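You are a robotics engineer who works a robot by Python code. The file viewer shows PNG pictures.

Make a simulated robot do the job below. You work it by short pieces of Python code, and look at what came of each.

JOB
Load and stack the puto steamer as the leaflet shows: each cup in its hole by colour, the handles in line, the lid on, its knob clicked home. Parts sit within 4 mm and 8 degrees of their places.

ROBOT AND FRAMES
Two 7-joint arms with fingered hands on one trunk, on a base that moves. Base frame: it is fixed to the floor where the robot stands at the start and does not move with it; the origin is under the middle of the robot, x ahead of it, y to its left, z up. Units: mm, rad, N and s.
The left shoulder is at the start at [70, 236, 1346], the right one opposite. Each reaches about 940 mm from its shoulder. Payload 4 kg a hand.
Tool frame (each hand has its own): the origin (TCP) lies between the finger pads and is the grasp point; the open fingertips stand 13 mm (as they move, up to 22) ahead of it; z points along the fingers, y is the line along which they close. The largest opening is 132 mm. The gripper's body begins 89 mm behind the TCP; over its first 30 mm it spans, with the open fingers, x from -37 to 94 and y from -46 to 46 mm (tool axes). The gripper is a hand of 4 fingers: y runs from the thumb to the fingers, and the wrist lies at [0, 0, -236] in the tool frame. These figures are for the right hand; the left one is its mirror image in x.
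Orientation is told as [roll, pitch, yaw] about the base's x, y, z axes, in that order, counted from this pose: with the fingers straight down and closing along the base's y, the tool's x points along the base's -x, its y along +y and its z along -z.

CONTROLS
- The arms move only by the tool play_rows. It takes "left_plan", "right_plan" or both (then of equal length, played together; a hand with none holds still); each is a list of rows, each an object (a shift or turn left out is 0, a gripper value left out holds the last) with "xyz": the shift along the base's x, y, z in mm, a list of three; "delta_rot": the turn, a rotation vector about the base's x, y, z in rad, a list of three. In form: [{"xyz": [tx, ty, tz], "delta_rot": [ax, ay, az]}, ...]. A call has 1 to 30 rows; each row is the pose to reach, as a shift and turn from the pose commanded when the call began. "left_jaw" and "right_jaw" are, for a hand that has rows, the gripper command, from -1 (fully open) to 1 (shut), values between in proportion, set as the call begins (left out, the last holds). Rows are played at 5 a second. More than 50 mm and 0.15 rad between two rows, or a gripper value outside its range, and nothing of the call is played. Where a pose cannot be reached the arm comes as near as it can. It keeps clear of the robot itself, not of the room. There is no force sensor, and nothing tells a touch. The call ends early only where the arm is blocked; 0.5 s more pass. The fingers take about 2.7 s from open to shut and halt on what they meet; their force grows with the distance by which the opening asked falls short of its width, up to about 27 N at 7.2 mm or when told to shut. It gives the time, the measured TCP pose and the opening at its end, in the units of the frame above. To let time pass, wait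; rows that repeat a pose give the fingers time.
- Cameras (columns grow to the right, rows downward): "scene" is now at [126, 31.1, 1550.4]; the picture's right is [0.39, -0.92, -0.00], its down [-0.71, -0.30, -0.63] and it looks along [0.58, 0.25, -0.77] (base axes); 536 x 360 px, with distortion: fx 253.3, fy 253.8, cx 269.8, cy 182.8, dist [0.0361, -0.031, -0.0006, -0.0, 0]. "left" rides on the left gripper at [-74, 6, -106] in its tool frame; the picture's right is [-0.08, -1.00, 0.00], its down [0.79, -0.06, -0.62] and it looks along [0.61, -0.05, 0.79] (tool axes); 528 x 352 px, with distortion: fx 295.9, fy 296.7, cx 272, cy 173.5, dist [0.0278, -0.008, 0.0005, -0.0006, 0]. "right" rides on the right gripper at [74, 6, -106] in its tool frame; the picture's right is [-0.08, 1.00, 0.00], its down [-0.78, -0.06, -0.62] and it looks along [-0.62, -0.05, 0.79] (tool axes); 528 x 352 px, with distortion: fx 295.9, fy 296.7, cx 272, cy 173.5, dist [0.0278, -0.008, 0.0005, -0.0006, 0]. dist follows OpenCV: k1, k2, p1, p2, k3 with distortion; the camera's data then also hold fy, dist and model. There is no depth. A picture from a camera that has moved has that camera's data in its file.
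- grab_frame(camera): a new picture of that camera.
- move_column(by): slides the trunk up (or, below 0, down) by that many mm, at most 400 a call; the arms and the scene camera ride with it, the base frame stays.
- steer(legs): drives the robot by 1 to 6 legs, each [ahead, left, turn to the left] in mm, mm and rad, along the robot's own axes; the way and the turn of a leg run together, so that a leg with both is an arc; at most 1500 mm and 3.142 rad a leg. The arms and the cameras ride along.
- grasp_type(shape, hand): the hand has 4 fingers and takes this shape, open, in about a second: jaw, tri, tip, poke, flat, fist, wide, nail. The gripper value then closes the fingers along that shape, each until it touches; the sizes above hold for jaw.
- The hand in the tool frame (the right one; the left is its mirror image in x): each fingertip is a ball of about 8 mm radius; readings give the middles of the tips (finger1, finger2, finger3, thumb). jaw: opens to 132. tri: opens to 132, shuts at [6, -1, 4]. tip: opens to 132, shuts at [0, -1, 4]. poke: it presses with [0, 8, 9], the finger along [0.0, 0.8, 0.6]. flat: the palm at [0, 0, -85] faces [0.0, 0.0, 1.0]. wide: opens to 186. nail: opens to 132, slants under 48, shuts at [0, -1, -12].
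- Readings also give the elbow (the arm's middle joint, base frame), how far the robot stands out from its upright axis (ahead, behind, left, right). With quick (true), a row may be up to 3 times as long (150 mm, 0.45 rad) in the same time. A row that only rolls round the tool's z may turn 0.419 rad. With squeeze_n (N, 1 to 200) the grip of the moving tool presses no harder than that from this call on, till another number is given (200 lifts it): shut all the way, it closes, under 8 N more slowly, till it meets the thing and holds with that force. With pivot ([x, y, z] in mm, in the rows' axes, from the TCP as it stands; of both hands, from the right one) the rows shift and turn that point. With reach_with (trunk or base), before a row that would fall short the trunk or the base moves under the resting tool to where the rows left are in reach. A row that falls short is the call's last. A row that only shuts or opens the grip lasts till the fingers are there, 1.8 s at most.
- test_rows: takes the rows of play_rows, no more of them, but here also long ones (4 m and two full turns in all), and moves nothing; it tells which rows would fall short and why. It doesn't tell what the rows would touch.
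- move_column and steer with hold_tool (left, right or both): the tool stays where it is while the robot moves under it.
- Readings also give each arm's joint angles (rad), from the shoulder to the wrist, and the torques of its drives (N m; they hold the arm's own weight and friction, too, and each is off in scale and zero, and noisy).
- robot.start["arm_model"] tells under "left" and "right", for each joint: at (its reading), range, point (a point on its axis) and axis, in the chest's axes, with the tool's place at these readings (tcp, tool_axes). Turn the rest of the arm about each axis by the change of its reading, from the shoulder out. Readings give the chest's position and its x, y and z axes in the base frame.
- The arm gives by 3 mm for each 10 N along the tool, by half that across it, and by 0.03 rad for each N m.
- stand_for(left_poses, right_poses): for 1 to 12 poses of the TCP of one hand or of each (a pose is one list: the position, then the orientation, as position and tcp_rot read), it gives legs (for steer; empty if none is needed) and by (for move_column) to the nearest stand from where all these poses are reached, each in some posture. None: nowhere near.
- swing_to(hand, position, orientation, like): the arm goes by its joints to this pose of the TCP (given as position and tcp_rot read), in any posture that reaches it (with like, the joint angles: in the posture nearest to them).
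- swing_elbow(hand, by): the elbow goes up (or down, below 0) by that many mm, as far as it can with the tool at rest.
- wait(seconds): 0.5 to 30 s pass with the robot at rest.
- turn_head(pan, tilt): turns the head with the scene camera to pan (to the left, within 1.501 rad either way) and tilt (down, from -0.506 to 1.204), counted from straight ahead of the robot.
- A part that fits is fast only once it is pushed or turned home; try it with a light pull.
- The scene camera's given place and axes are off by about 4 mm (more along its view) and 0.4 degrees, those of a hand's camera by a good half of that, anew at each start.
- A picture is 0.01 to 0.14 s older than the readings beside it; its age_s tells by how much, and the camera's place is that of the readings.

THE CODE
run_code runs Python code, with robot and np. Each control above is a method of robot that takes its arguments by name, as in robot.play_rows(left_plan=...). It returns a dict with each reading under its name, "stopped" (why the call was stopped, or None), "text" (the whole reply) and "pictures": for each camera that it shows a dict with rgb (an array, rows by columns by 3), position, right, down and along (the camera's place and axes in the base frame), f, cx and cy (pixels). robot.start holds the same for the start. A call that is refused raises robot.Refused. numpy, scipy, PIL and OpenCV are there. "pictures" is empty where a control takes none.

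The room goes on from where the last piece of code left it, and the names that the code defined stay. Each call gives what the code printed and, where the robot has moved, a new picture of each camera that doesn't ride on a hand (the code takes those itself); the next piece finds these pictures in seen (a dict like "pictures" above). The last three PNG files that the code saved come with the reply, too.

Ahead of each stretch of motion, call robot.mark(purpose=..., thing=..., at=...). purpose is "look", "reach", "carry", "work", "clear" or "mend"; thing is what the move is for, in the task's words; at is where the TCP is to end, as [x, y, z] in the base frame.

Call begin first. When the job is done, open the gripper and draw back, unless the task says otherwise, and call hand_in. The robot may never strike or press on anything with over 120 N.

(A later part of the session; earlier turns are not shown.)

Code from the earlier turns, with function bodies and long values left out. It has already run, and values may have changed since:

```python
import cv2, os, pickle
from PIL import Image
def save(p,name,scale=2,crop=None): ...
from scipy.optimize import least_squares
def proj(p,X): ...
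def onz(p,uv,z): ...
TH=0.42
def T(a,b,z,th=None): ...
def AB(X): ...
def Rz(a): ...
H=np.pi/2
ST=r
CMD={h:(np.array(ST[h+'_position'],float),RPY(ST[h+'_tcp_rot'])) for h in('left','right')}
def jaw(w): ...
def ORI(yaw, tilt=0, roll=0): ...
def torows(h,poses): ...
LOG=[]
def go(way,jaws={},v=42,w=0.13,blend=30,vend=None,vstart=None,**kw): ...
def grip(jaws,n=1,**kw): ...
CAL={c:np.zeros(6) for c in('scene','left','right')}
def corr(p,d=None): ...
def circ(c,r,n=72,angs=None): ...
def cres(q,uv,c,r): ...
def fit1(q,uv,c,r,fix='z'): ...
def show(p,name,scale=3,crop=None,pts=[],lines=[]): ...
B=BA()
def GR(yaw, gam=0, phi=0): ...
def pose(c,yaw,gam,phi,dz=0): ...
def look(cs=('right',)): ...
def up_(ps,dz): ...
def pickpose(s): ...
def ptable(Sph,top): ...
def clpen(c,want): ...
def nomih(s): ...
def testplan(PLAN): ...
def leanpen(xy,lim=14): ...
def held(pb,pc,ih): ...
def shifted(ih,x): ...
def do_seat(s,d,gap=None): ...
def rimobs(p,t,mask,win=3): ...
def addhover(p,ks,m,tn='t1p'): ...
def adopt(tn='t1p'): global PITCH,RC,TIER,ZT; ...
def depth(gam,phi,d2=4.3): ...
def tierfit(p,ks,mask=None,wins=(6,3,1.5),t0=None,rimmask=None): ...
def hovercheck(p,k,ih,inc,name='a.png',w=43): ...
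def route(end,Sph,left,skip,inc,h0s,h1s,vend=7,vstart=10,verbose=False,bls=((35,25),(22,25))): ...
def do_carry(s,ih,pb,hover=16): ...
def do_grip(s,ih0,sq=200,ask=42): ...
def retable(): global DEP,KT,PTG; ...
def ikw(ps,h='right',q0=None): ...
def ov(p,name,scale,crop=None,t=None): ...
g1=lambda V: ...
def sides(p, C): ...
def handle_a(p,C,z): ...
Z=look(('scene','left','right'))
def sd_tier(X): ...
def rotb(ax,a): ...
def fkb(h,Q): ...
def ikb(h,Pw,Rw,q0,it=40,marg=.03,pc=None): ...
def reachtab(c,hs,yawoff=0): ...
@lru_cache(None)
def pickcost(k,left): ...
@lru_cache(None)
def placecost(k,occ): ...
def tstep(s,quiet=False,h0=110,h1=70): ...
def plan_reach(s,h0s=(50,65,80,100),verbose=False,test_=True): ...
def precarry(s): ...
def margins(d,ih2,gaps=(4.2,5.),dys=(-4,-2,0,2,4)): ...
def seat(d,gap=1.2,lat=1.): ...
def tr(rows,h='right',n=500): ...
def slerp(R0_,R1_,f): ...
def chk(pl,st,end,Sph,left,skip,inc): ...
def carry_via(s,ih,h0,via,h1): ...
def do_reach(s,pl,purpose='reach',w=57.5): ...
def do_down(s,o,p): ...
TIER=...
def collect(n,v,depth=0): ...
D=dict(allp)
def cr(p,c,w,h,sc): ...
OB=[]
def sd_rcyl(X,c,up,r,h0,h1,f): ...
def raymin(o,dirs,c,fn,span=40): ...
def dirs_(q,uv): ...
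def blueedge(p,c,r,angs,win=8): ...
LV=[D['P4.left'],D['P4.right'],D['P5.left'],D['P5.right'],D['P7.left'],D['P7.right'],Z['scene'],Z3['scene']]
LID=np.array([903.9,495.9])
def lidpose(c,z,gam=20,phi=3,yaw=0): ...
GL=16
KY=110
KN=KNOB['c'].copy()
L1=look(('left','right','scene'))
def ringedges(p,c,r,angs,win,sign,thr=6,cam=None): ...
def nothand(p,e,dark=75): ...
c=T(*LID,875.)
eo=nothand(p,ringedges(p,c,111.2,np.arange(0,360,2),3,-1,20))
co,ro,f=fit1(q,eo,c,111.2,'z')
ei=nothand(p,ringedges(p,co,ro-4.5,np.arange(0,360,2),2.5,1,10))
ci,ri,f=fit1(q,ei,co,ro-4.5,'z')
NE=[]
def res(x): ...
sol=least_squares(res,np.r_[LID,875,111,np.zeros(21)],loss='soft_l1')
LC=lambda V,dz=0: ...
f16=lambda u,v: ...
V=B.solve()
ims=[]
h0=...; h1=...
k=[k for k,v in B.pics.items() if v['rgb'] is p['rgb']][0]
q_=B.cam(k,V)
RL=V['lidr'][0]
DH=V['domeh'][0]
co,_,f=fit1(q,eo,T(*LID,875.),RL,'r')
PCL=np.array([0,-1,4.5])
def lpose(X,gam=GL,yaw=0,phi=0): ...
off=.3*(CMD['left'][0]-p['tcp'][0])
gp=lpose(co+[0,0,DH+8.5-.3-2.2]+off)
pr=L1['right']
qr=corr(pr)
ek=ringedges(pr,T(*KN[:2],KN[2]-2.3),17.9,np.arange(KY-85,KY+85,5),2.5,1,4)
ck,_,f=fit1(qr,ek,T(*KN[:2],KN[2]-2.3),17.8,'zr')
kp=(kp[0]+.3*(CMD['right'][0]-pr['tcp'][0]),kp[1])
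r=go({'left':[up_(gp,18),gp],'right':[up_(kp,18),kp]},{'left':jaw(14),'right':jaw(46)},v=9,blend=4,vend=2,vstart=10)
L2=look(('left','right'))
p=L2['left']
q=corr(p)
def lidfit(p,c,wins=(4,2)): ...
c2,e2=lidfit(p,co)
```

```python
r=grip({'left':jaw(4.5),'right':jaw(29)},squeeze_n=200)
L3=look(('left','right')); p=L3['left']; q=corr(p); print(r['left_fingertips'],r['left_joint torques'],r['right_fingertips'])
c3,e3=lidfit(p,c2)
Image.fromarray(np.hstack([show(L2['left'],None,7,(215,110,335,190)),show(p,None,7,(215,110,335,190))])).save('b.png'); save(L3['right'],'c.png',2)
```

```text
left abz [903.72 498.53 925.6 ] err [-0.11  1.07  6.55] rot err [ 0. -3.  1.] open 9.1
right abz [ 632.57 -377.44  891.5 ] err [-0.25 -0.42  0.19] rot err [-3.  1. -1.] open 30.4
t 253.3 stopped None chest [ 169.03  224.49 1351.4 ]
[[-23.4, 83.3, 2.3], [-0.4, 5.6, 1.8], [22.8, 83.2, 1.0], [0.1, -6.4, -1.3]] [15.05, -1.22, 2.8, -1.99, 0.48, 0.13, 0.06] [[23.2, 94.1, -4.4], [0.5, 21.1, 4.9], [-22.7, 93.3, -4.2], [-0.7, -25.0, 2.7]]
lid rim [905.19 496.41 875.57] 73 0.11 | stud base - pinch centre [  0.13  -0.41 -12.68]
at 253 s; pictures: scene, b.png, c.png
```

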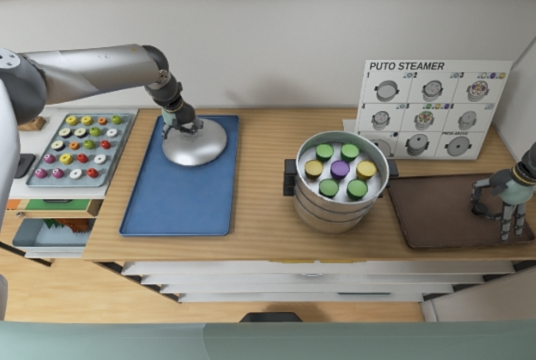

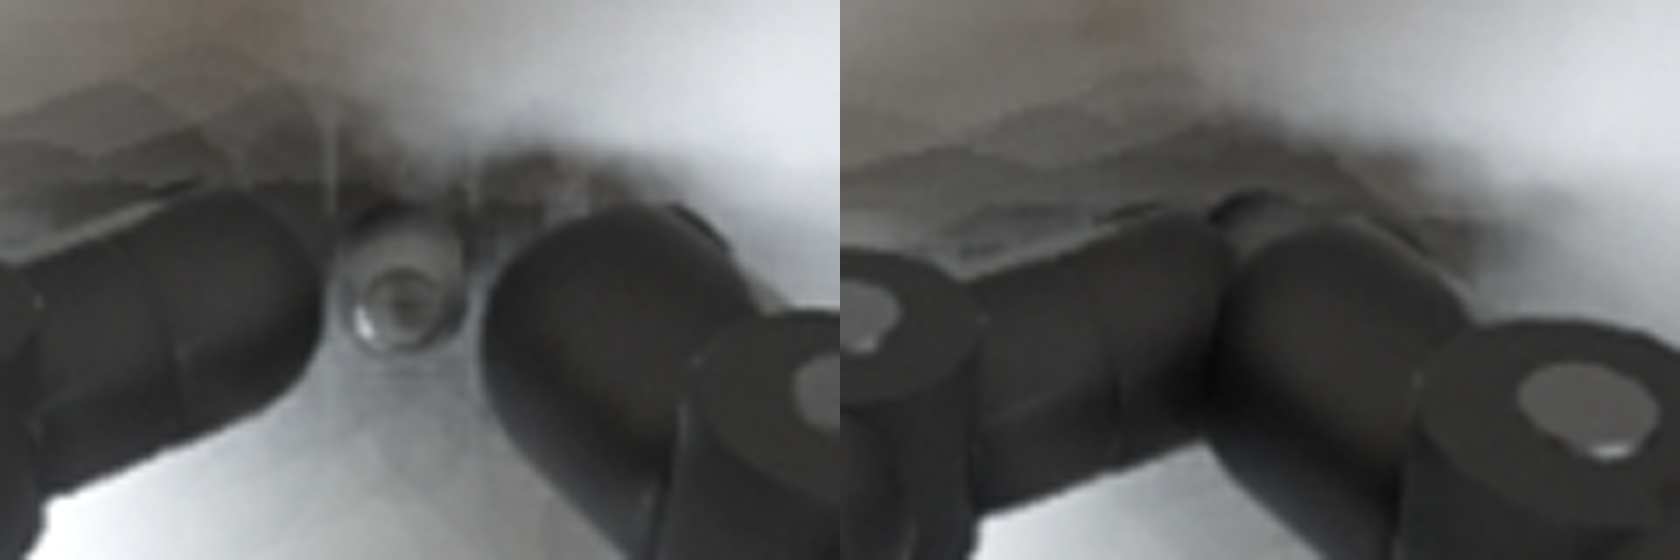

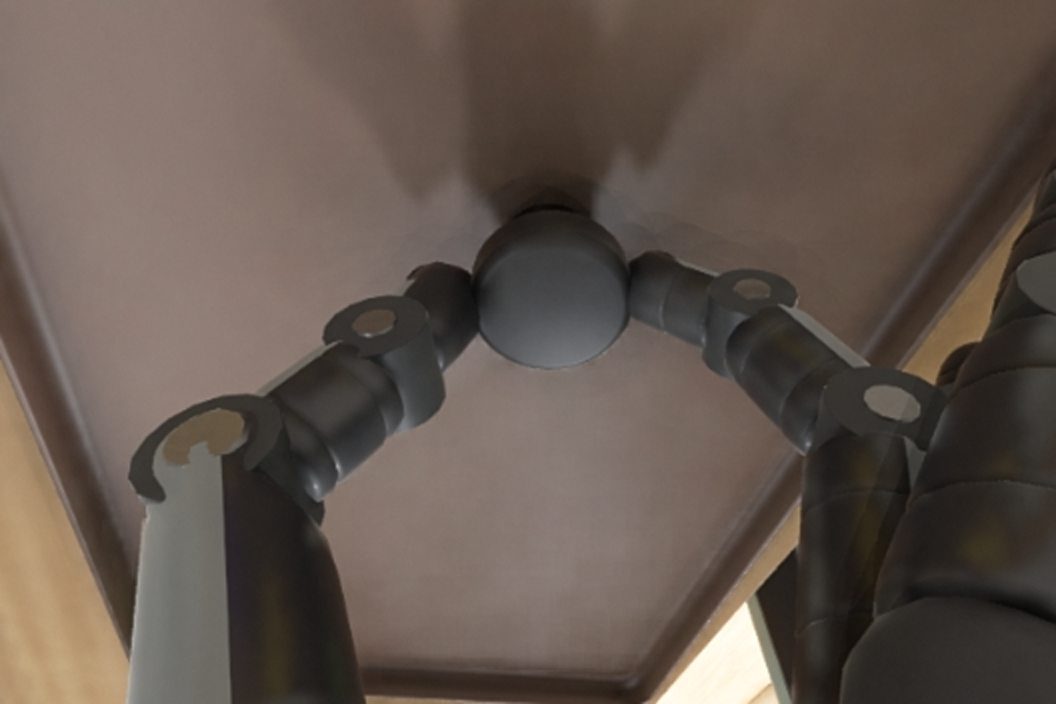

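```python
STUD=c3+[0,0,DH]; print(AB(STUD))
for g_ in(0,4,8,12):
  for yw in(0,-30):
    gp=lpose(STUD+[0,0,0],g_); rows=[up_(gp,35),gp,up_(gp,25),lpose(T(770,370,STUD[2]+200),g_,yw*.3),lpose(T(*TIER[:2],STUD[2]+200),g_,yw),lpose(T(*TIER[:2],STUD[2]+174),g_,yw)]
    print(g_,yw,end=' '); tr(rows,'left',300); Q=np.array(ST['left_joint angles'])[None]
    for x in (rows[1],rows[3],rows[4]):
        Q,e=ikb('left',x[0][None],x[1][None],Q,it=25,marg=.03); print('   ',Q[0].round(2),e.round(1))
print(ST['left_joint angles'])
```

```text
[905.19 496.41 909.02]
0 0 left hand would fall short: row 1, 2, 3 (row 1: joint 3 at its end (1 is at the shoulder); short by 6.0 mm and 0.07 rad; another posture of the arm reaches the last pose; )
    [ 1.42  0.03 -2.54  0.23 -0.96  0.88 -2.55] [27.1]
    [ 1.58 -0.17 -2.54  0.06 -1.44  1.08 -2.97] [128.6]
    [ 1.74 -0.37  0.06  0.14 -1.44 -1.48 -2.8 ] [282.2]
0 -30 left hand would fall short: row 1, 2, 3 (row 1: joint 3 at its end (1 is at the shoulder); short by 6.0 mm and 0.07 rad; another posture of the arm reaches the last pose; )
    [ 1.42  0.03 -2.54  0.23 -0.96  0.88 -2.55] [27.1]
    [ 1.59 -0.22 -2.54  0.06 -1.44  1.04 -2.97] [118.1]
    [ 1.52 -0.37 -0.73  0.18 -1.44 -0.77 -2.97] [196.7]
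4 0 every row is in reach
    [ 1.45  0.06 -2.54  0.32 -0.89  0.79 -2.49] [3.3]
    [ 1.88  0.42 -1.84  1.45 -1.42  0.24 -2.12] [0.]
    [ 1.88 -0.34 -1.76  1.08 -1.44  0.32 -1.72] [0.]
4 -30 every row is in reach
    [ 1.45  0.06 -2.54  0.32 -0.89  0.79 -2.49] [3.3]
    [ 1.88  0.43 -1.85  1.46 -1.41  0.25 -2.28] [0.]
    [ 1.89 -0.3  -1.77  1.13 -1.39  0.34 -2.22] [0.]
8 0 every row is in reach
    [ 1.52  0.19 -2.34  0.57 -0.9   0.52 -2.5 ] [0.]
    [ 1.95  0.44 -1.94  1.57 -1.31  0.22 -2.03] [0.]
    [ 1.93 -0.32 -1.8   1.2  -1.36  0.3  -1.62] [0.]
8 -30 every row is in reach
    [ 1.52  0.19 -2.34  0.57 -0.9   0.52 -2.5 ] [0.]
    [ 1.97  0.45 -1.97  1.58 -1.26  0.24 -2.18] [0.]
    [ 1.95 -0.26 -1.84  1.29 -1.25  0.33 -2.09] [0.]
12 0 every row is in reach
    [ 1.56  0.29 -2.27  0.78 -0.85  0.34 -2.45] [0.]
    [ 1.99  0.47 -1.99  1.66 -1.23  0.16 -1.96] [0.]
    [ 1.96 -0.31 -1.83  1.28 -1.32  0.25 -1.54] [0.]
12 -30 every row is in reach
    [ 1.56  0.29 -2.27  0.78 -0.85  0.34 -2.45] [0.]
    [ 2.01  0.48 -2.02  1.67 -1.18  0.19 -2.12] [0.]
    [ 1.98 -0.22 -1.85  1.4  -1.17  0.27 -2.01] [0.]
[1.618, 0.398, -2.232, 0.993, -0.806, 0.187, -2.398]
at 253 s; pictures: scene
```

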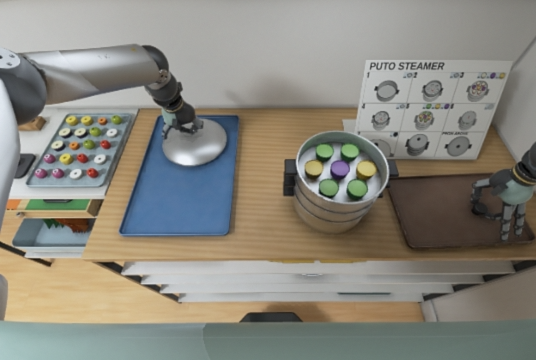

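```python
GL=10
hv=lpose(STUD+[0,0,40],GL)
robot.mark(purpose='mend',thing='lid: pinch its stud anew, with the nails',at=list(hv[0]))
r=go({'left':[up_(CMD['left'],16),hv]},v=20,blend=6)
r=robot.grasp_type(shape='nail',hand='left'); ST=r; print(r['stopped'],r['left_opening'],r['left_fingertips'],r['right_opening'],r['right_shape'])
hv2=lpose(STUD+[0,0,22],GL)
r=go({'left':[hv2]},{'left':jaw(22)},v=2); print(r['left_fingertips'])
L4=look(('left','right')); p=L4['left']; q=corr(p)
c4,e4=lidfit(p,c3)
show(p,'a.png',3,pts=[e4]); show(p,'b.png',8,(195,100,355,210));
```

```text
left abz [903.8  496.74 953.2 ] err [-0.61 -0.67 -0.25] rot err [ 0. -1.  2.] open 4.8
t 255.1 stopped None chest [ 173.17  224.94 1349.4 ]
None 131.5 [[-23.3, 102.5, -11.8], [0.4, 72.0, 5.9], [23.6, 101.7, -12.2], [0.1, -71.6, 5.5]] 30.1 tip
left abz [903.52 498.07 936.5 ] err [-0.89  0.66  1.05] rot err [ 0. -1.  2.] open 28.8
t 258.3 stopped None chest [ 173.04  224.89 1349.4 ]
[[-23.3, 102.5, -11.8], [-0.6, 19.3, -10.8], [23.6, 101.7, -12.2], [0.7, -26.8, -12.9]]
lid rim [903.84 495.89 875.79] 99 0.13 | stud base - pinch centre [ -0.42  -0.85 -21.84]
at 258 s; pictures: scene, a.png, b.png
```

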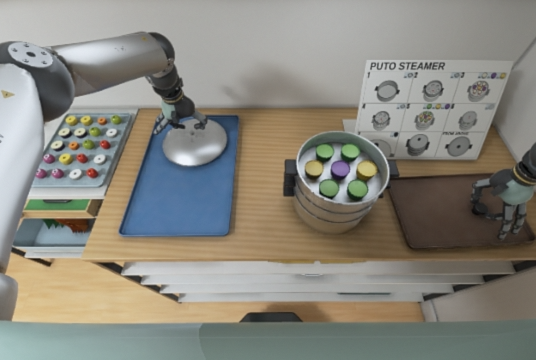

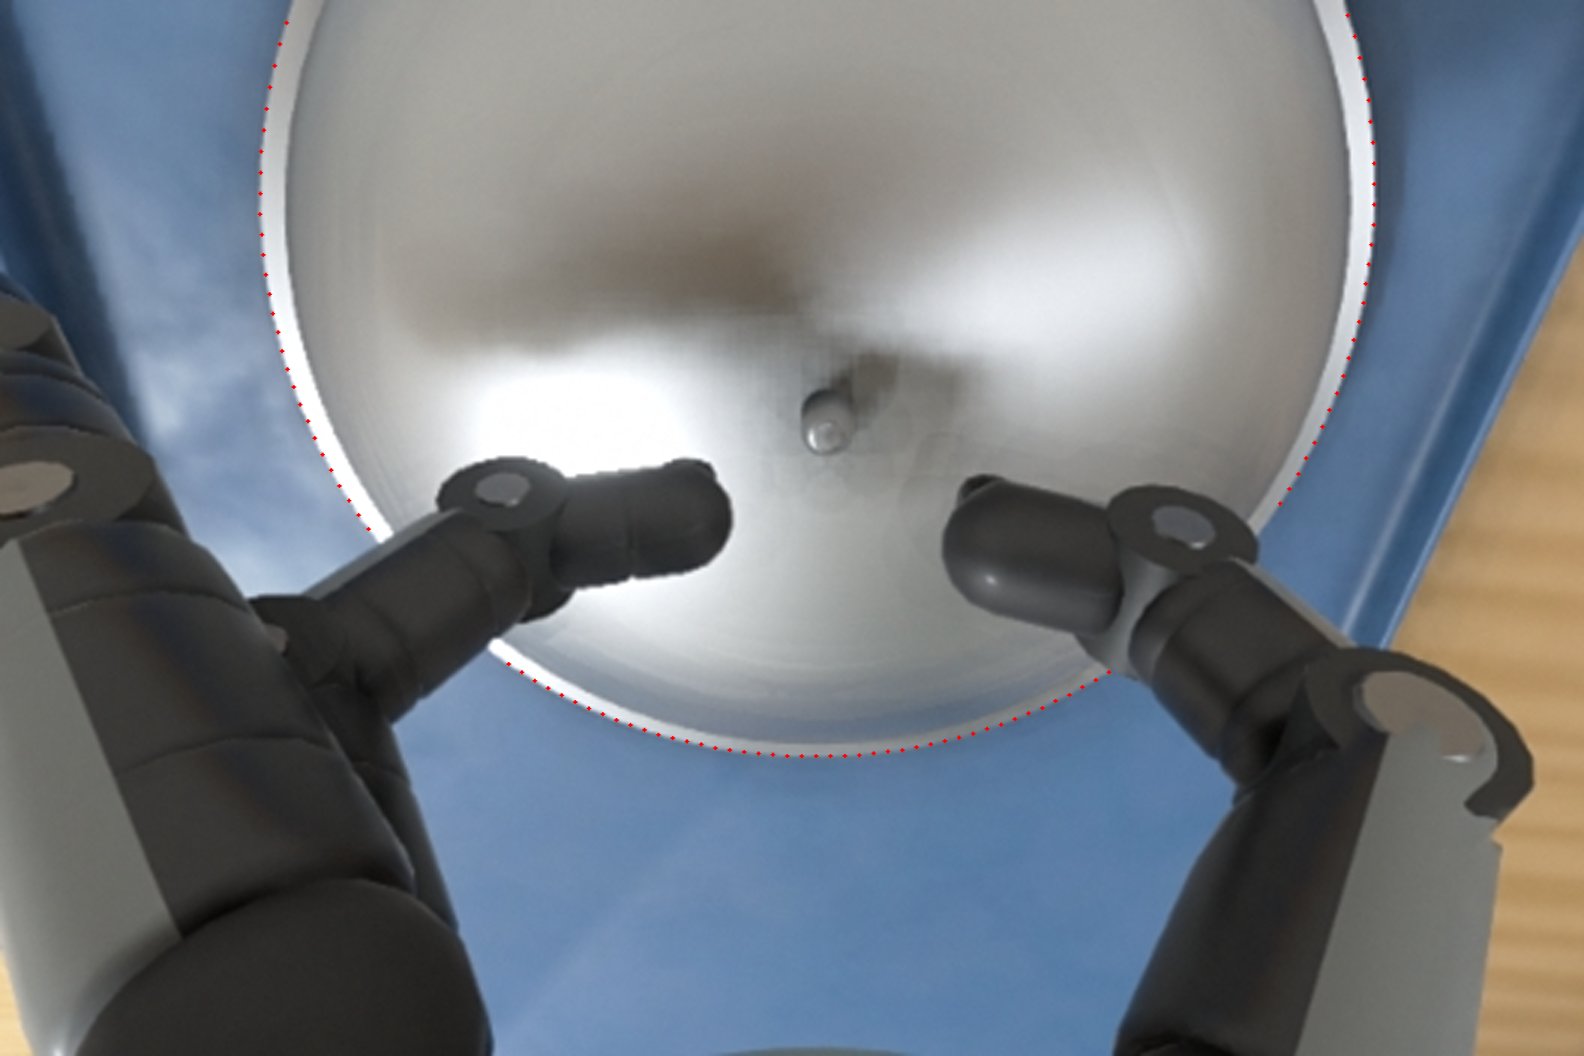

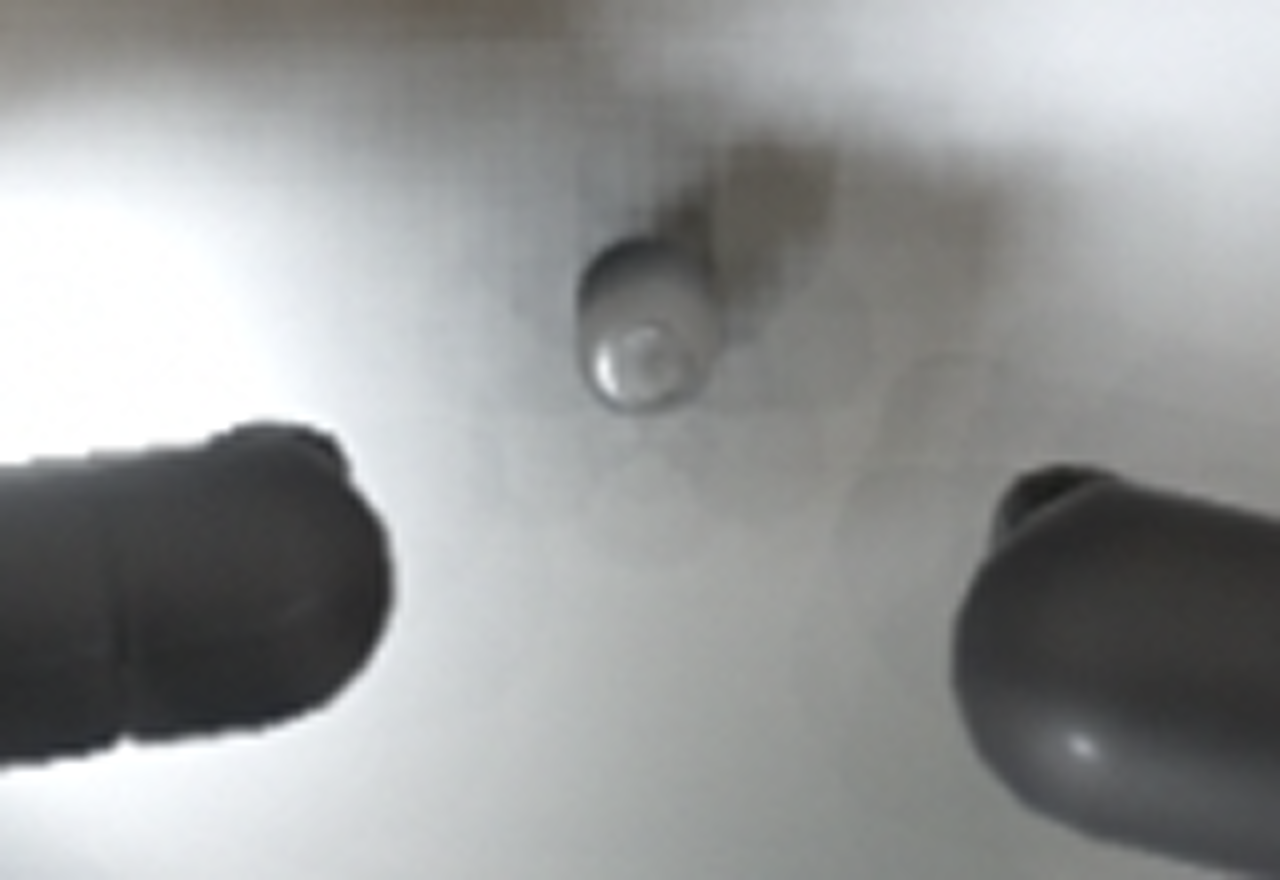

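```python
rr=robot.grab_frame(camera='left'); print({k:v for k,v in rr.items() if k not in('pictures','text')}.keys()); print(rr['text'][:900])
p=look(('left',))['left']; q=corr(p); c4,e4=lidfit(p,c4)
pt,Rt=p['tcp']
im=show(p,None,8,(195,100,355,210),lines=[proj(q,circ(c4+[0,0,DH+z],4.7)) for z in(0,7.5)],pts=[proj(q,np.array([pt+Rt@np.array([0,y,-12.]) for y in(-20,-15,-10,-5,0,5,10,15)]))]); Image.fromarray(im).save('b.png')
```

```text
dict_keys(['stopped', 'taken'])
taken
lid rim [903.78 495.89 875.78] 99 0.12 | stud base - pinch centre [ -0.45  -0.8  -21.85]
at 258 s; pictures: b.png
```

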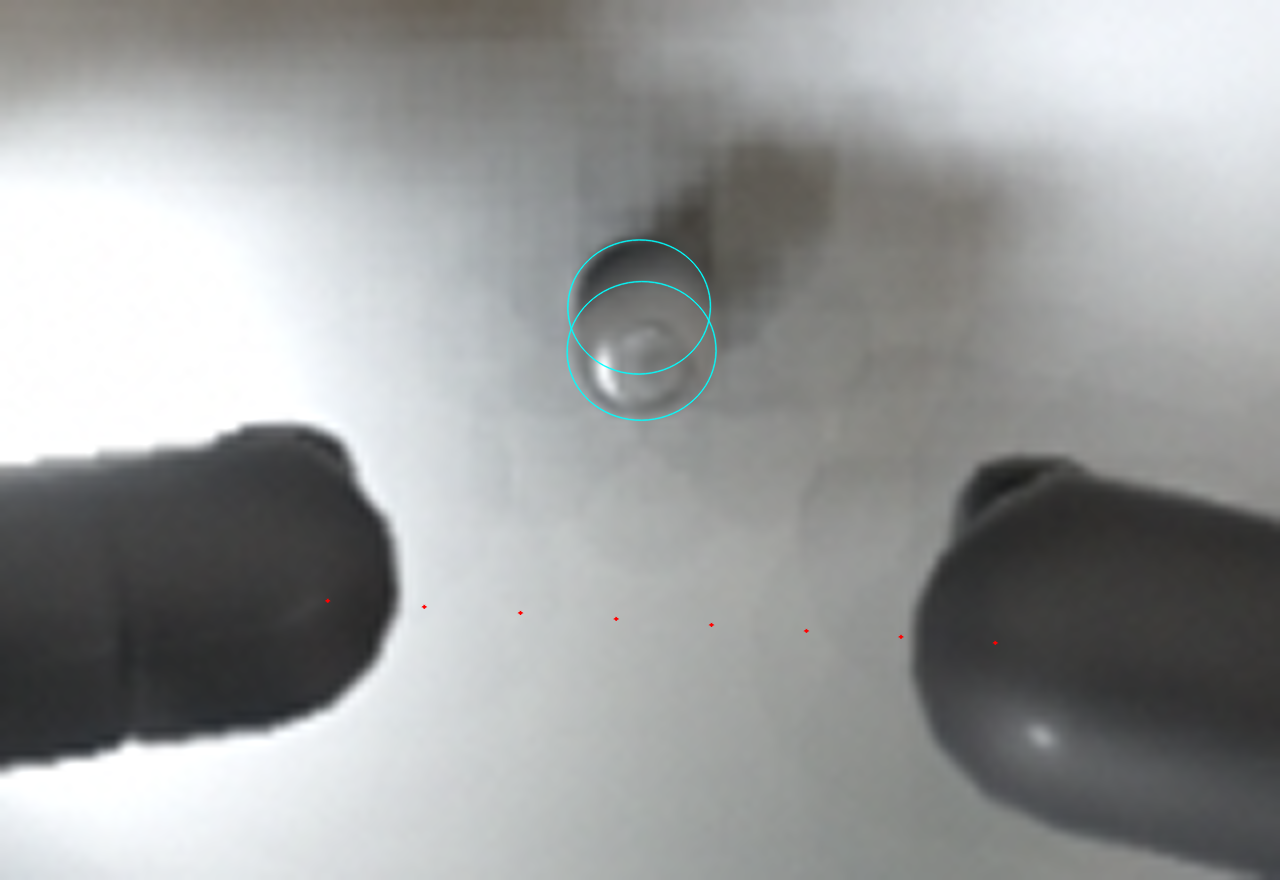

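```python
PCL=np.array([0,-1,-12.])
STUD=(c4+[0,0,DH])*.7+.3*T(904.8,496.3,909.0)+.3*(CMD['left'][0]-p['tcp'][0])*0; print(AB(STUD))
gp=lpose(STUD+[0,0,9.3],GL)
robot.mark(purpose='mend',thing='lid: pinch its stud anew, with the nails',at=list(gp[0]))
r=go({'left':[up_(gp,14),gp]},{'left':jaw(17)},v=6,blend=4,vend=1,vstart=6); print(r['left_fingertips'],r['left_joint torques'],LOG[-2][1]['left_joint torques'])
L5=look(('left',)); p=L5['left']; q=corr(p); c5,e5=lidfit(p,c4); pt,Rt=p['tcp']
show(p,'b.png',10,(215,110,335,200),lines=[proj(q,circ(c5+[0,0,DH+z],4.7)) for z in(0,)]);
```

```text
[904.09 496.01 909.16]
left abz [906.62 496.68 907.6 ] err [ 0.45 -0.33  0.96] rot err [ 0. -1.  2.] open 16.2
t 260.0 stopped None chest [ 173.09  224.75 1349.4 ]
[[-23.1, 102.6, -12.1], [-0.2, 15.8, -11.0], [23.6, 101.7, -12.2], [-0.2, -18.1, -12.4]] [21.02, 0.77, 2.83, -3.77, 0.12, -0.1, 0.07] [21.01, 0.38, 3.49, -3.86, 0.25, -0.12, 0.1]
lid rim [904.59 495.13 876.51] 91 0.12 | stud base - pinch centre [ 0.27 -0.26 -9.88]
at 260 s; pictures: scene, b.png
```

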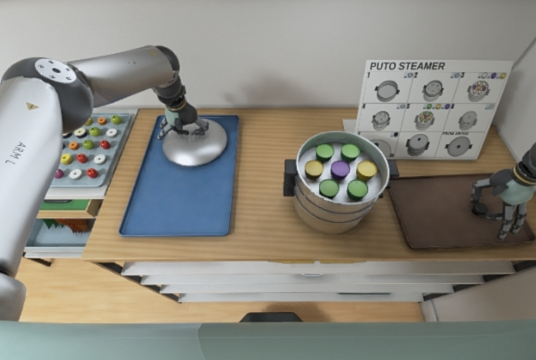

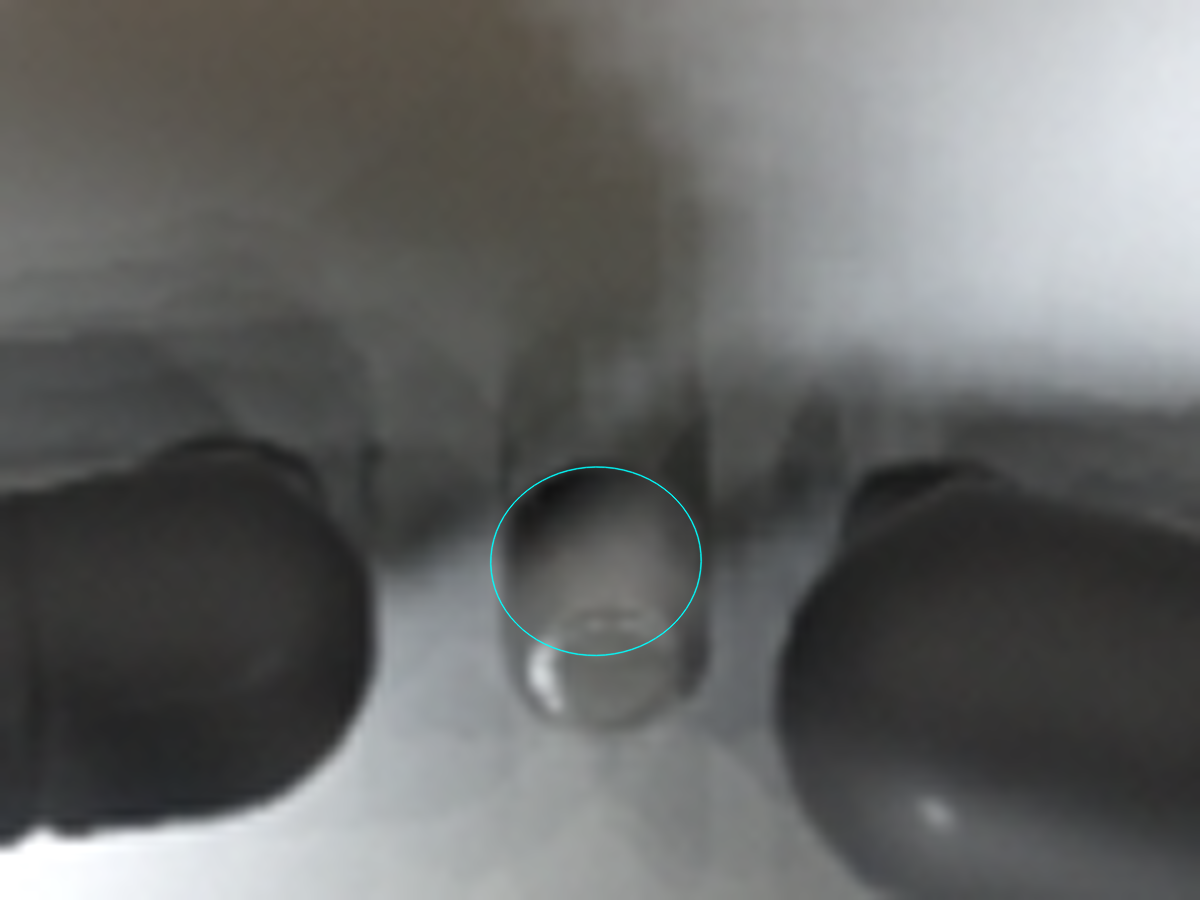

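```python
gp=(CMD['left'][0]+T(.2,-.7,-3.2),CMD['left'][1])
r=go({'left':[gp]},v=2); print(r['left_fingertips'],r['left_joint torques'])
L6=look(('left',)); p=L6['left']; q=corr(p); c6,e6=lidfit(p,c5)
Image.fromarray(np.hstack([show(L5['left'],None,7,(215,120,335,210)),show(p,None,7,(215,120,335,210))])).save('b.png')
```

```text
left abz [905.58 496.05 906.9 ] err [-0.8  -0.26  3.46] rot err [ 0. -1.  2.] open 17.4
t 260.7 stopped None chest [ 171.17  225.61 1352.  ]
[[-23.1, 102.6, -12.1], [-0.2, 15.8, -11.0], [23.6, 101.7, -12.2], [0.0, -18.3, -12.0]] [18.73, -1.12, 1.99, -3.52, 0.32, 0.14, -0.02]
lid rim [903.83 494.84 876.43] 92 0.11 | stud base - pinch centre [-0.05  0.09 -9.07]
at 261 s; pictures: scene, b.png
```

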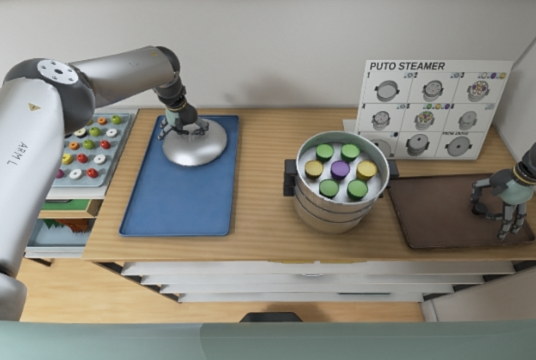

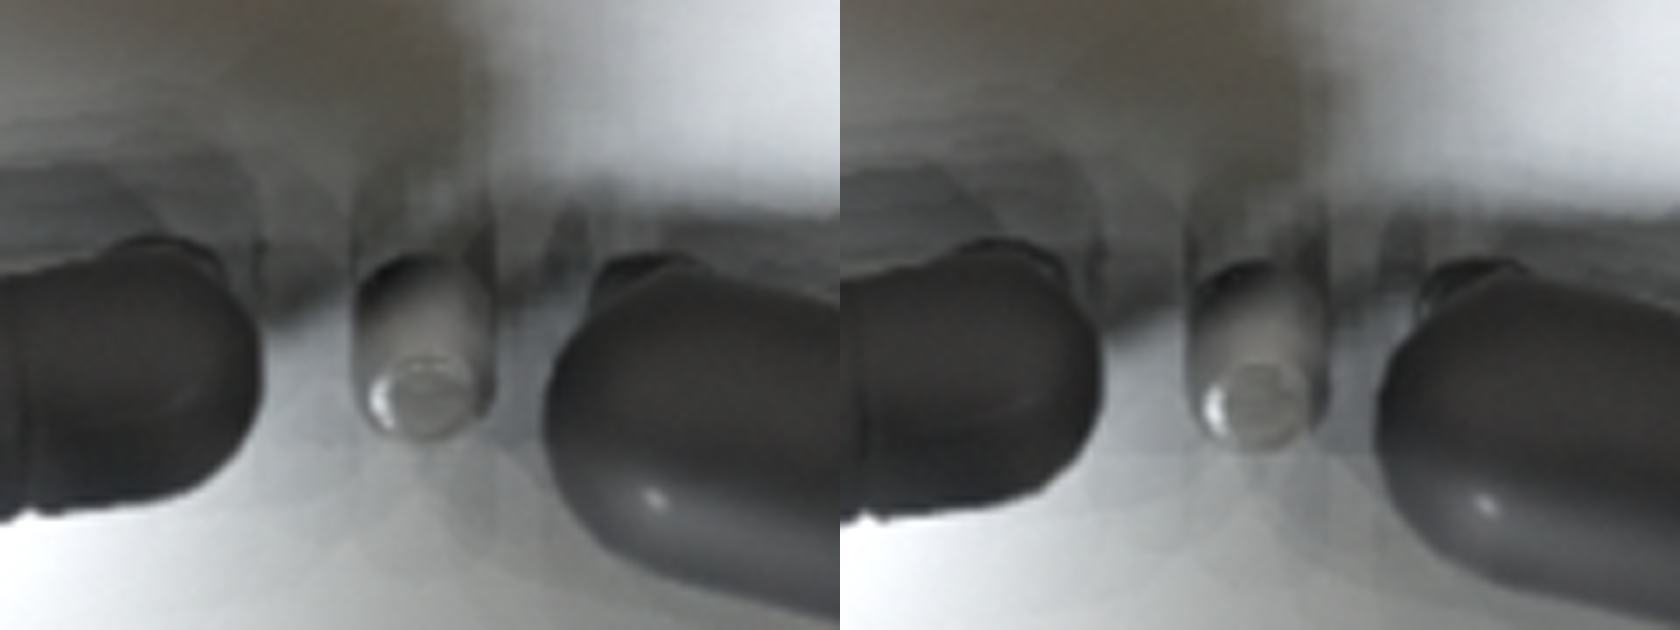

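```python
r=grip({'left':1.0},squeeze_n=7); print(r['left_fingertips'],r['left_joint torques'])
L7=look(('left',)); p=L7['left']; q=corr(p); c7,e7=lidfit(p,c6)
Image.fromarray(np.hstack([show(L6['left'],None,7,(215,120,335,210)),show(p,None,7,(215,120,335,210))])).save('b.png')
```

```text
left abz [906.45 495.56 906.9 ] err [ 0.08 -0.76  3.46] rot err [ 0. -1.  2.] open 8.6
t 261.4 stopped None chest [ 171.31  225.44 1351.9 ]
[[-23.1, 102.6, -12.1], [0.3, 10.8, -11.0], [23.6, 101.7, -12.2], [-0.7, -13.4, -12.7]] [18.64, 0.28, 1.7, -3.23, 0.01, 0.05, 0.03]
lid rim [904.45 494.99 877.02] 91 0.13 | stud base - pinch centre [-0.4   0.65 -8.86]
at 261 s; pictures: scene, b.png
```

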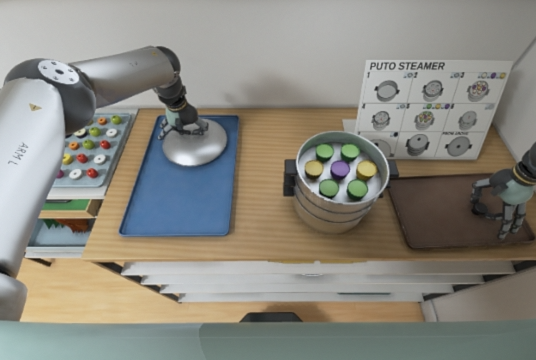

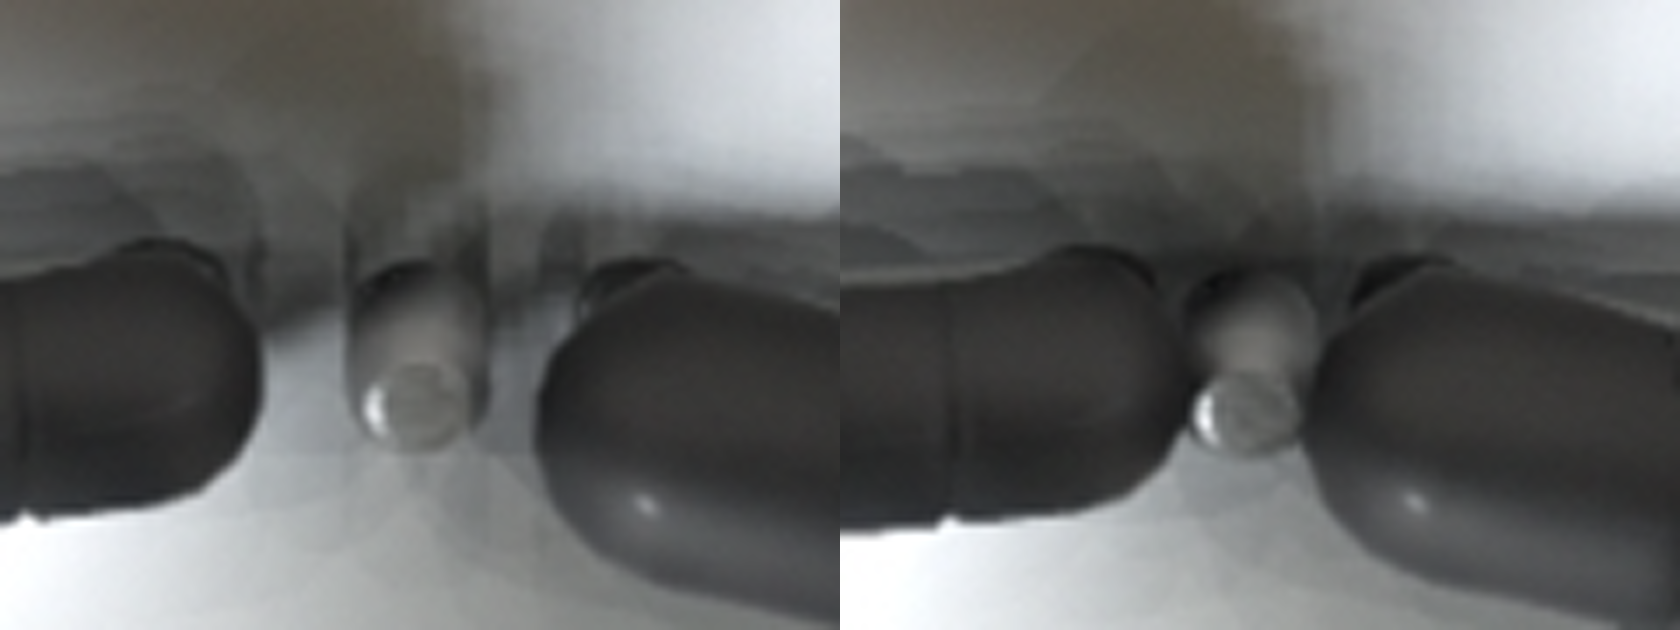

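```python
robot.mark(purpose='carry',thing='lid onto tier 2',at=list(lpose(T(*TIER[:2],1049+1+DH+9),GL,-20)[0]))
r=go({'left':[up_(CMD['left'],14)]},v=5,vstart=3); print(r['left_fingertips'],r['left_joint torques'])
L8=look(('left','scene')); p=L8['left']; q=corr(p); c8,e8=lidfit(p,c7+[0,0,10],wins=(8,4,2))
Image.fromarray(np.hstack([show(L7['left'],None,7,(215,120,335,210)),show(p,None,7,(215,120,335,210))])).save('b.png'); show(p,'a.png',3,pts=[e8,e7]);
```

```text
left abz [905.79 497.27 918.2 ] err [-0.58  0.96  0.76] rot err [ 0. -1.  2.] open 2.6
t 262.6 stopped None chest [ 171.51  225.13 1350.4 ]
[[-22.9, 91.6, -4.1], [-0.1, 6.2, -12.8], [22.9, 91.6, -4.0], [-0.2, -11.2, -12.4]] [20.99, -0.67, 2.01, -3.63, 0.29, 0.03, 0.0]
Traceback (most recent call last):
  File "code16", line 49, in <lambda>
    else: f=lambda x:cres(q,uv,x,r); x0=c
                     ~~~~^^^^^^^^^^
  File "code16", line 41, in cres
    X=onz(q,uv,c[2]); d=X-c; d[:,2]=0; d/=np.linalg.norm(d,axis=1)[:,None]
  File "code3", line 22, in onz
    d=ray(p,uv); o=np.array(p['position'])
  File "code3", line 9, in ray
    n=cv2.undistortPoints(np.array(uv,float).reshape(-1,1,2),K(p),np.array(p['dist'],float)).reshape(-1,2)
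      ~~~~~~~~~~~~~~~~~~~^^^^^^^^^^^^^^^^^^^^^^^^^^^^^^^^^^^^^^^^^^^^^^^^^^^^^^^^^^^^^^^^^^^
cv2.error: OpenCV(4.12.0) /io/opencv/modules/calib3d/src/undistort.dispatch.cpp:347: error: (-215:Assertion failed) CV_IS_MAT(_src) && CV_IS_MAT(_dst) && (_src->rows == 1 || _src->cols == 1) && (_dst->rows == 1 || _dst->cols == 1) && _src->cols + _src->rows - 1 == _dst->rows + _dst->cols - 1 && (CV_MAT_TYPE(_src->type) == CV_32FC2 || CV_MAT_TYPE(_src->type) == CV_64FC2) && (CV_MAT_TYPE(_dst->type) == CV_32FC2 || CV_MAT_TYPE(_dst->type) == CV_64FC2) in function 'cvUndistortPointsInternal'
at 263 s; pictures: scene
```

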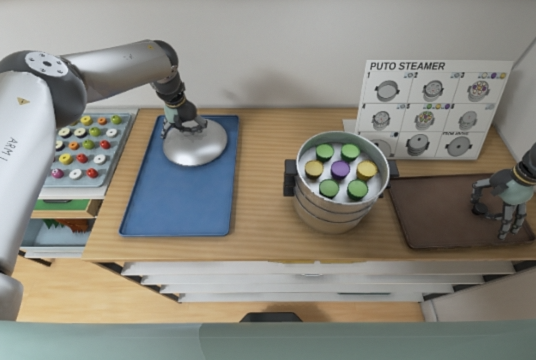

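```python
p=L8['left']; c8,e8=lidfit(p,c7,wins=(5,3,2))
Image.fromarray(np.hstack([show(L7['left'],None,7,(215,110,335,210)),show(p,None,7,(215,110,335,210))])).save('b.png'); show(p,'a.png',3,pts=[e8,e7]);
```

```text
lid rim [904.69 495.16 875.35] 94 0.11 | stud base - pinch centre [  0.64   0.15 -21.56]
at 263 s; pictures: b.png, a.png
```

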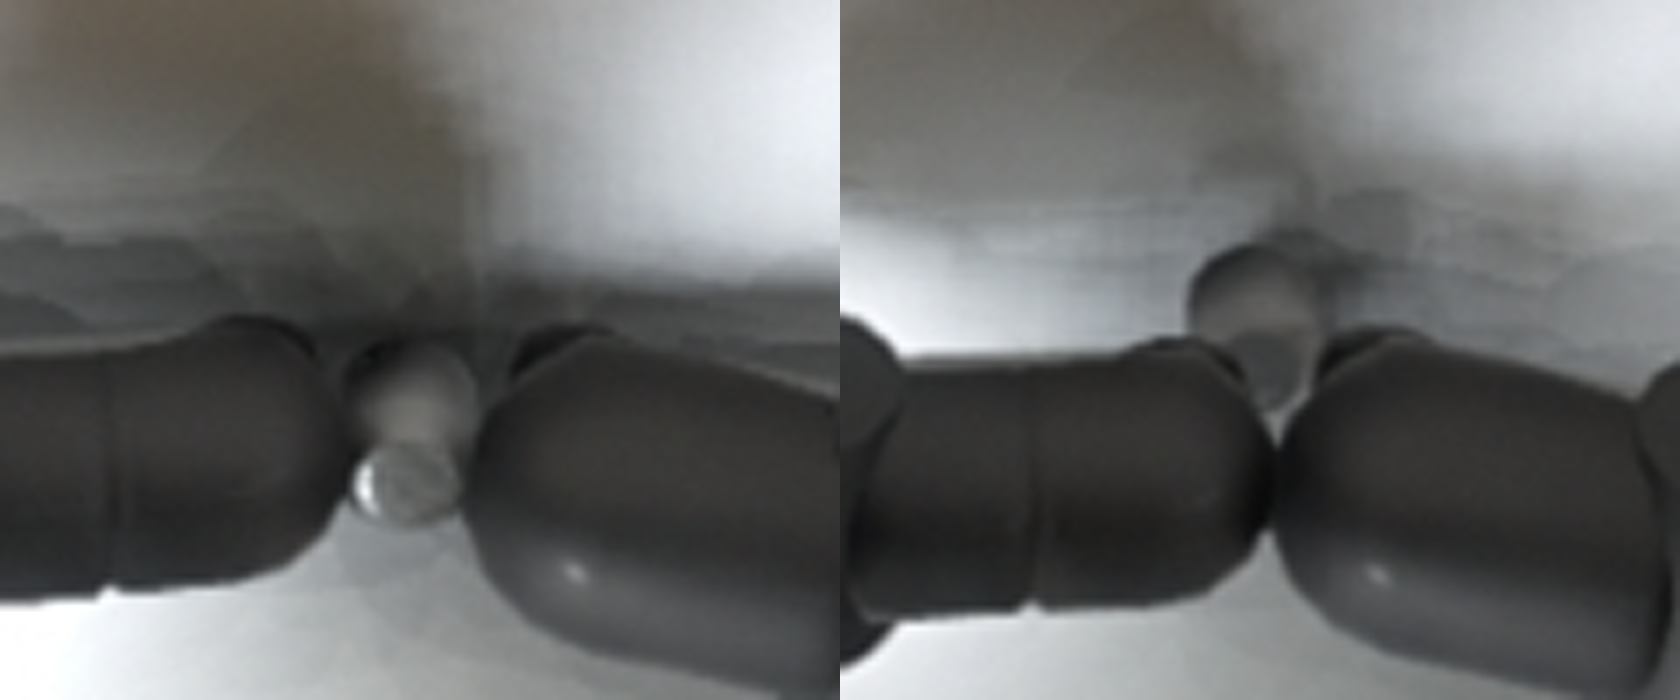

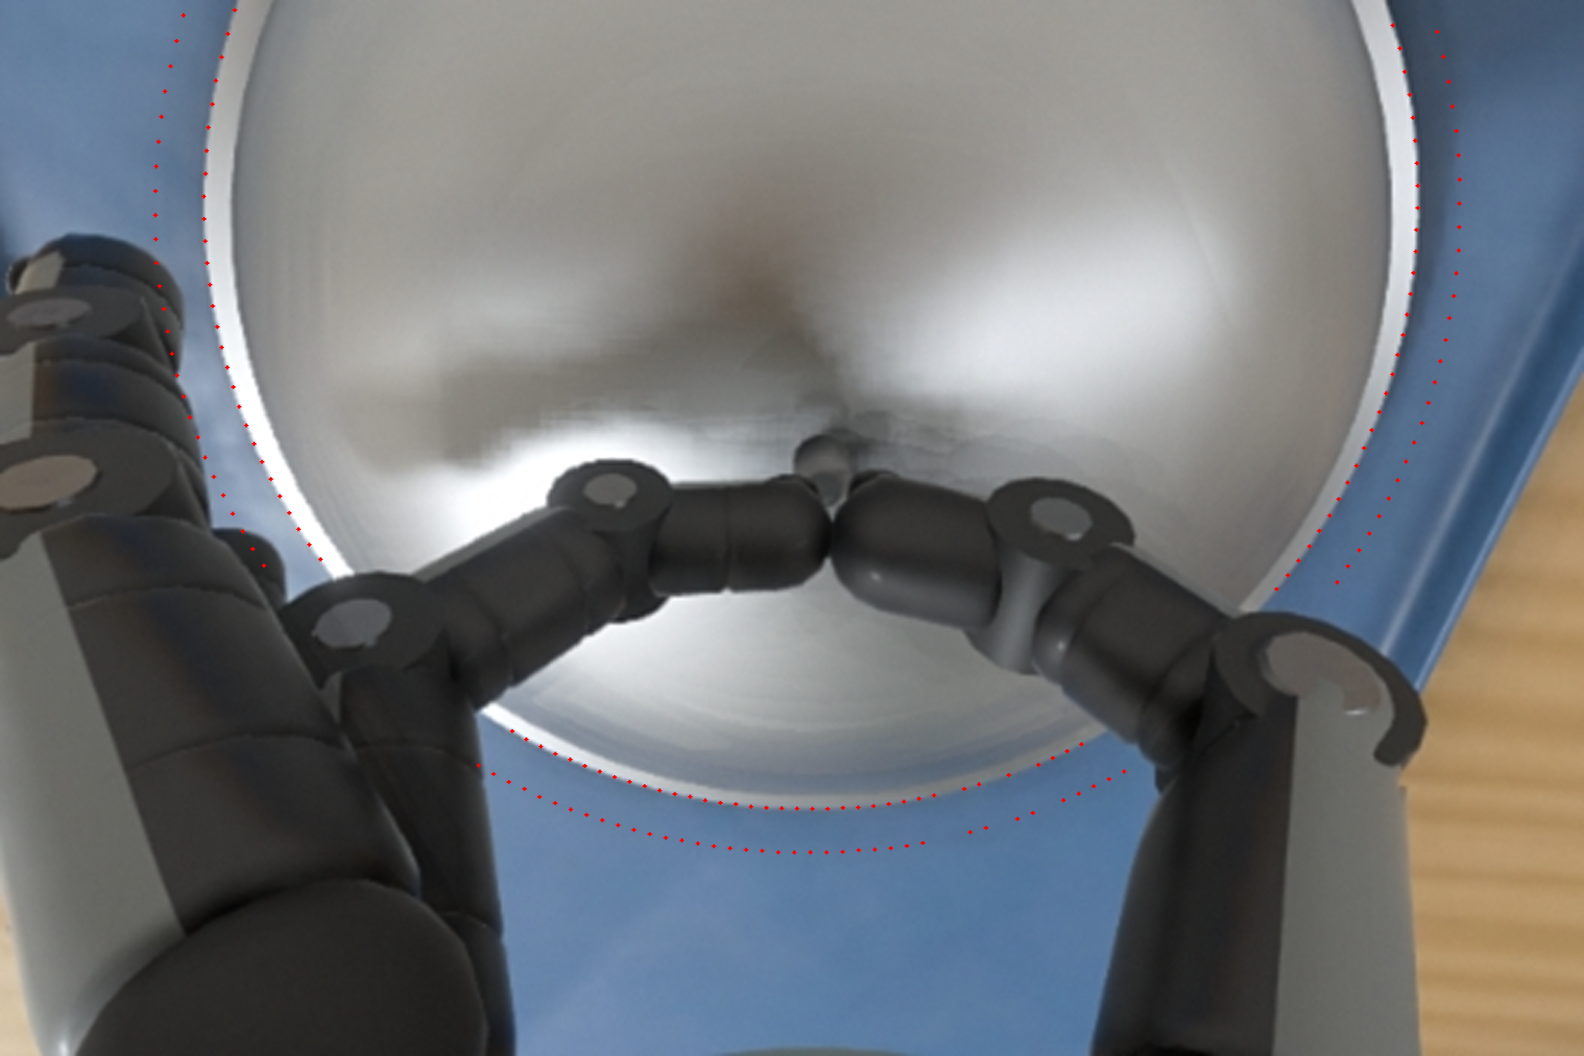

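```python
qs=corr(Z['scene']); print([AB(x).round() for x in onz(qs,np.array([[158,116],[239.5,116],[229,236],[119,236.]]),875)])
q_=corr(L4['left']); print([AB(x).round() for x in onz(q_,np.array([[18,2],[160,555],[1578,250],[1390,640.]])/3,875)])
LC2=np.array([680.,497.]); FLOOR=865.7
def rimhold(c,z,d,w=80):
    return {h:(T(c[0],c[1]+sg*d,z),ORI(H)) for h,sg in(('left',1),('right',-1))}
w0=rimhold(LC2,FLOOR+14,108)
for h in w0: print(h,np.round(AB(w0[h][1][:,0]),2))
seq=[rimhold(LC2,FLOOR+60,116),rimhold(LC2,FLOOR+14,116),rimhold(LC2,FLOOR+14,102),rimhold(LC2,FLOOR+60,102),rimhold([676,400],FLOOR+215,102),rimhold(TIER[:2],FLOOR+215,102),rimhold(TIER[:2],FLOOR+189,102)]
r=robot.test_rows(left_plan=torows('left',[lpose(T(690,497,919),GL),lpose(T(690,560,980),GL)]+[s_['left'] for s_ in seq]),right_plan=torows('right',[up_(CMD['right'],80),pose([660,0,1100],90,0,0)]+[s_['right'] for s_ in seq])); print(r['text'][:900])
Image.fromarray(np.vstack([np.hstack([cr(D['P5.right'],(90,140),100,70,7),cr(D['P5.left'],(450,150),100,70,7)]),np.hstack([cr(D['P21.right'],(70,190),100,70,7),cr(D['P21.left'],(460,200),100,70,7)])])).save('a.png')
Image.fromarray(np.vstack([show(D['P21.right'],None,2),show(D['P21.left'],None,2)])).save('b.png')
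```

```text
[array([1028.,  654.,  875.]), array([1028.,  346.,  875.]), array([552., 343., 875.]), array([553., 649., 875.])]
[array([954., 638., 875.]), array([844., 643., 875.]), array([936., 348., 875.]), array([841., 348., 875.])]
left [-0. -1.  0.]
right [-0. -1.  0.]
right hand would fall short: row 5 (row 5: joint 2 at its end (1 is at the shoulder); short by 7.0 mm and 0.0 rad; another posture of the arm reaches the last pose; with reach_with the robot looks for a place from which the rows are in reach)
left fingertips at the last pose, as now bent (base frame): [[456.0, 398.0, 1059.0], [544.0, 413.0, 1068.0], [475.0, 356.0, 1059.0], [560.0, 420.0, 1068.0]]
right fingertips at the last pose, as now bent (base frame): [[565.0, 173.0, 1055.0], [614.0, 220.0, 1049.0], [545.0, 214.0, 1055.0], [657.0, 239.0, 1051.0]]
at 263 s; pictures: scene, a.png, b.png
```

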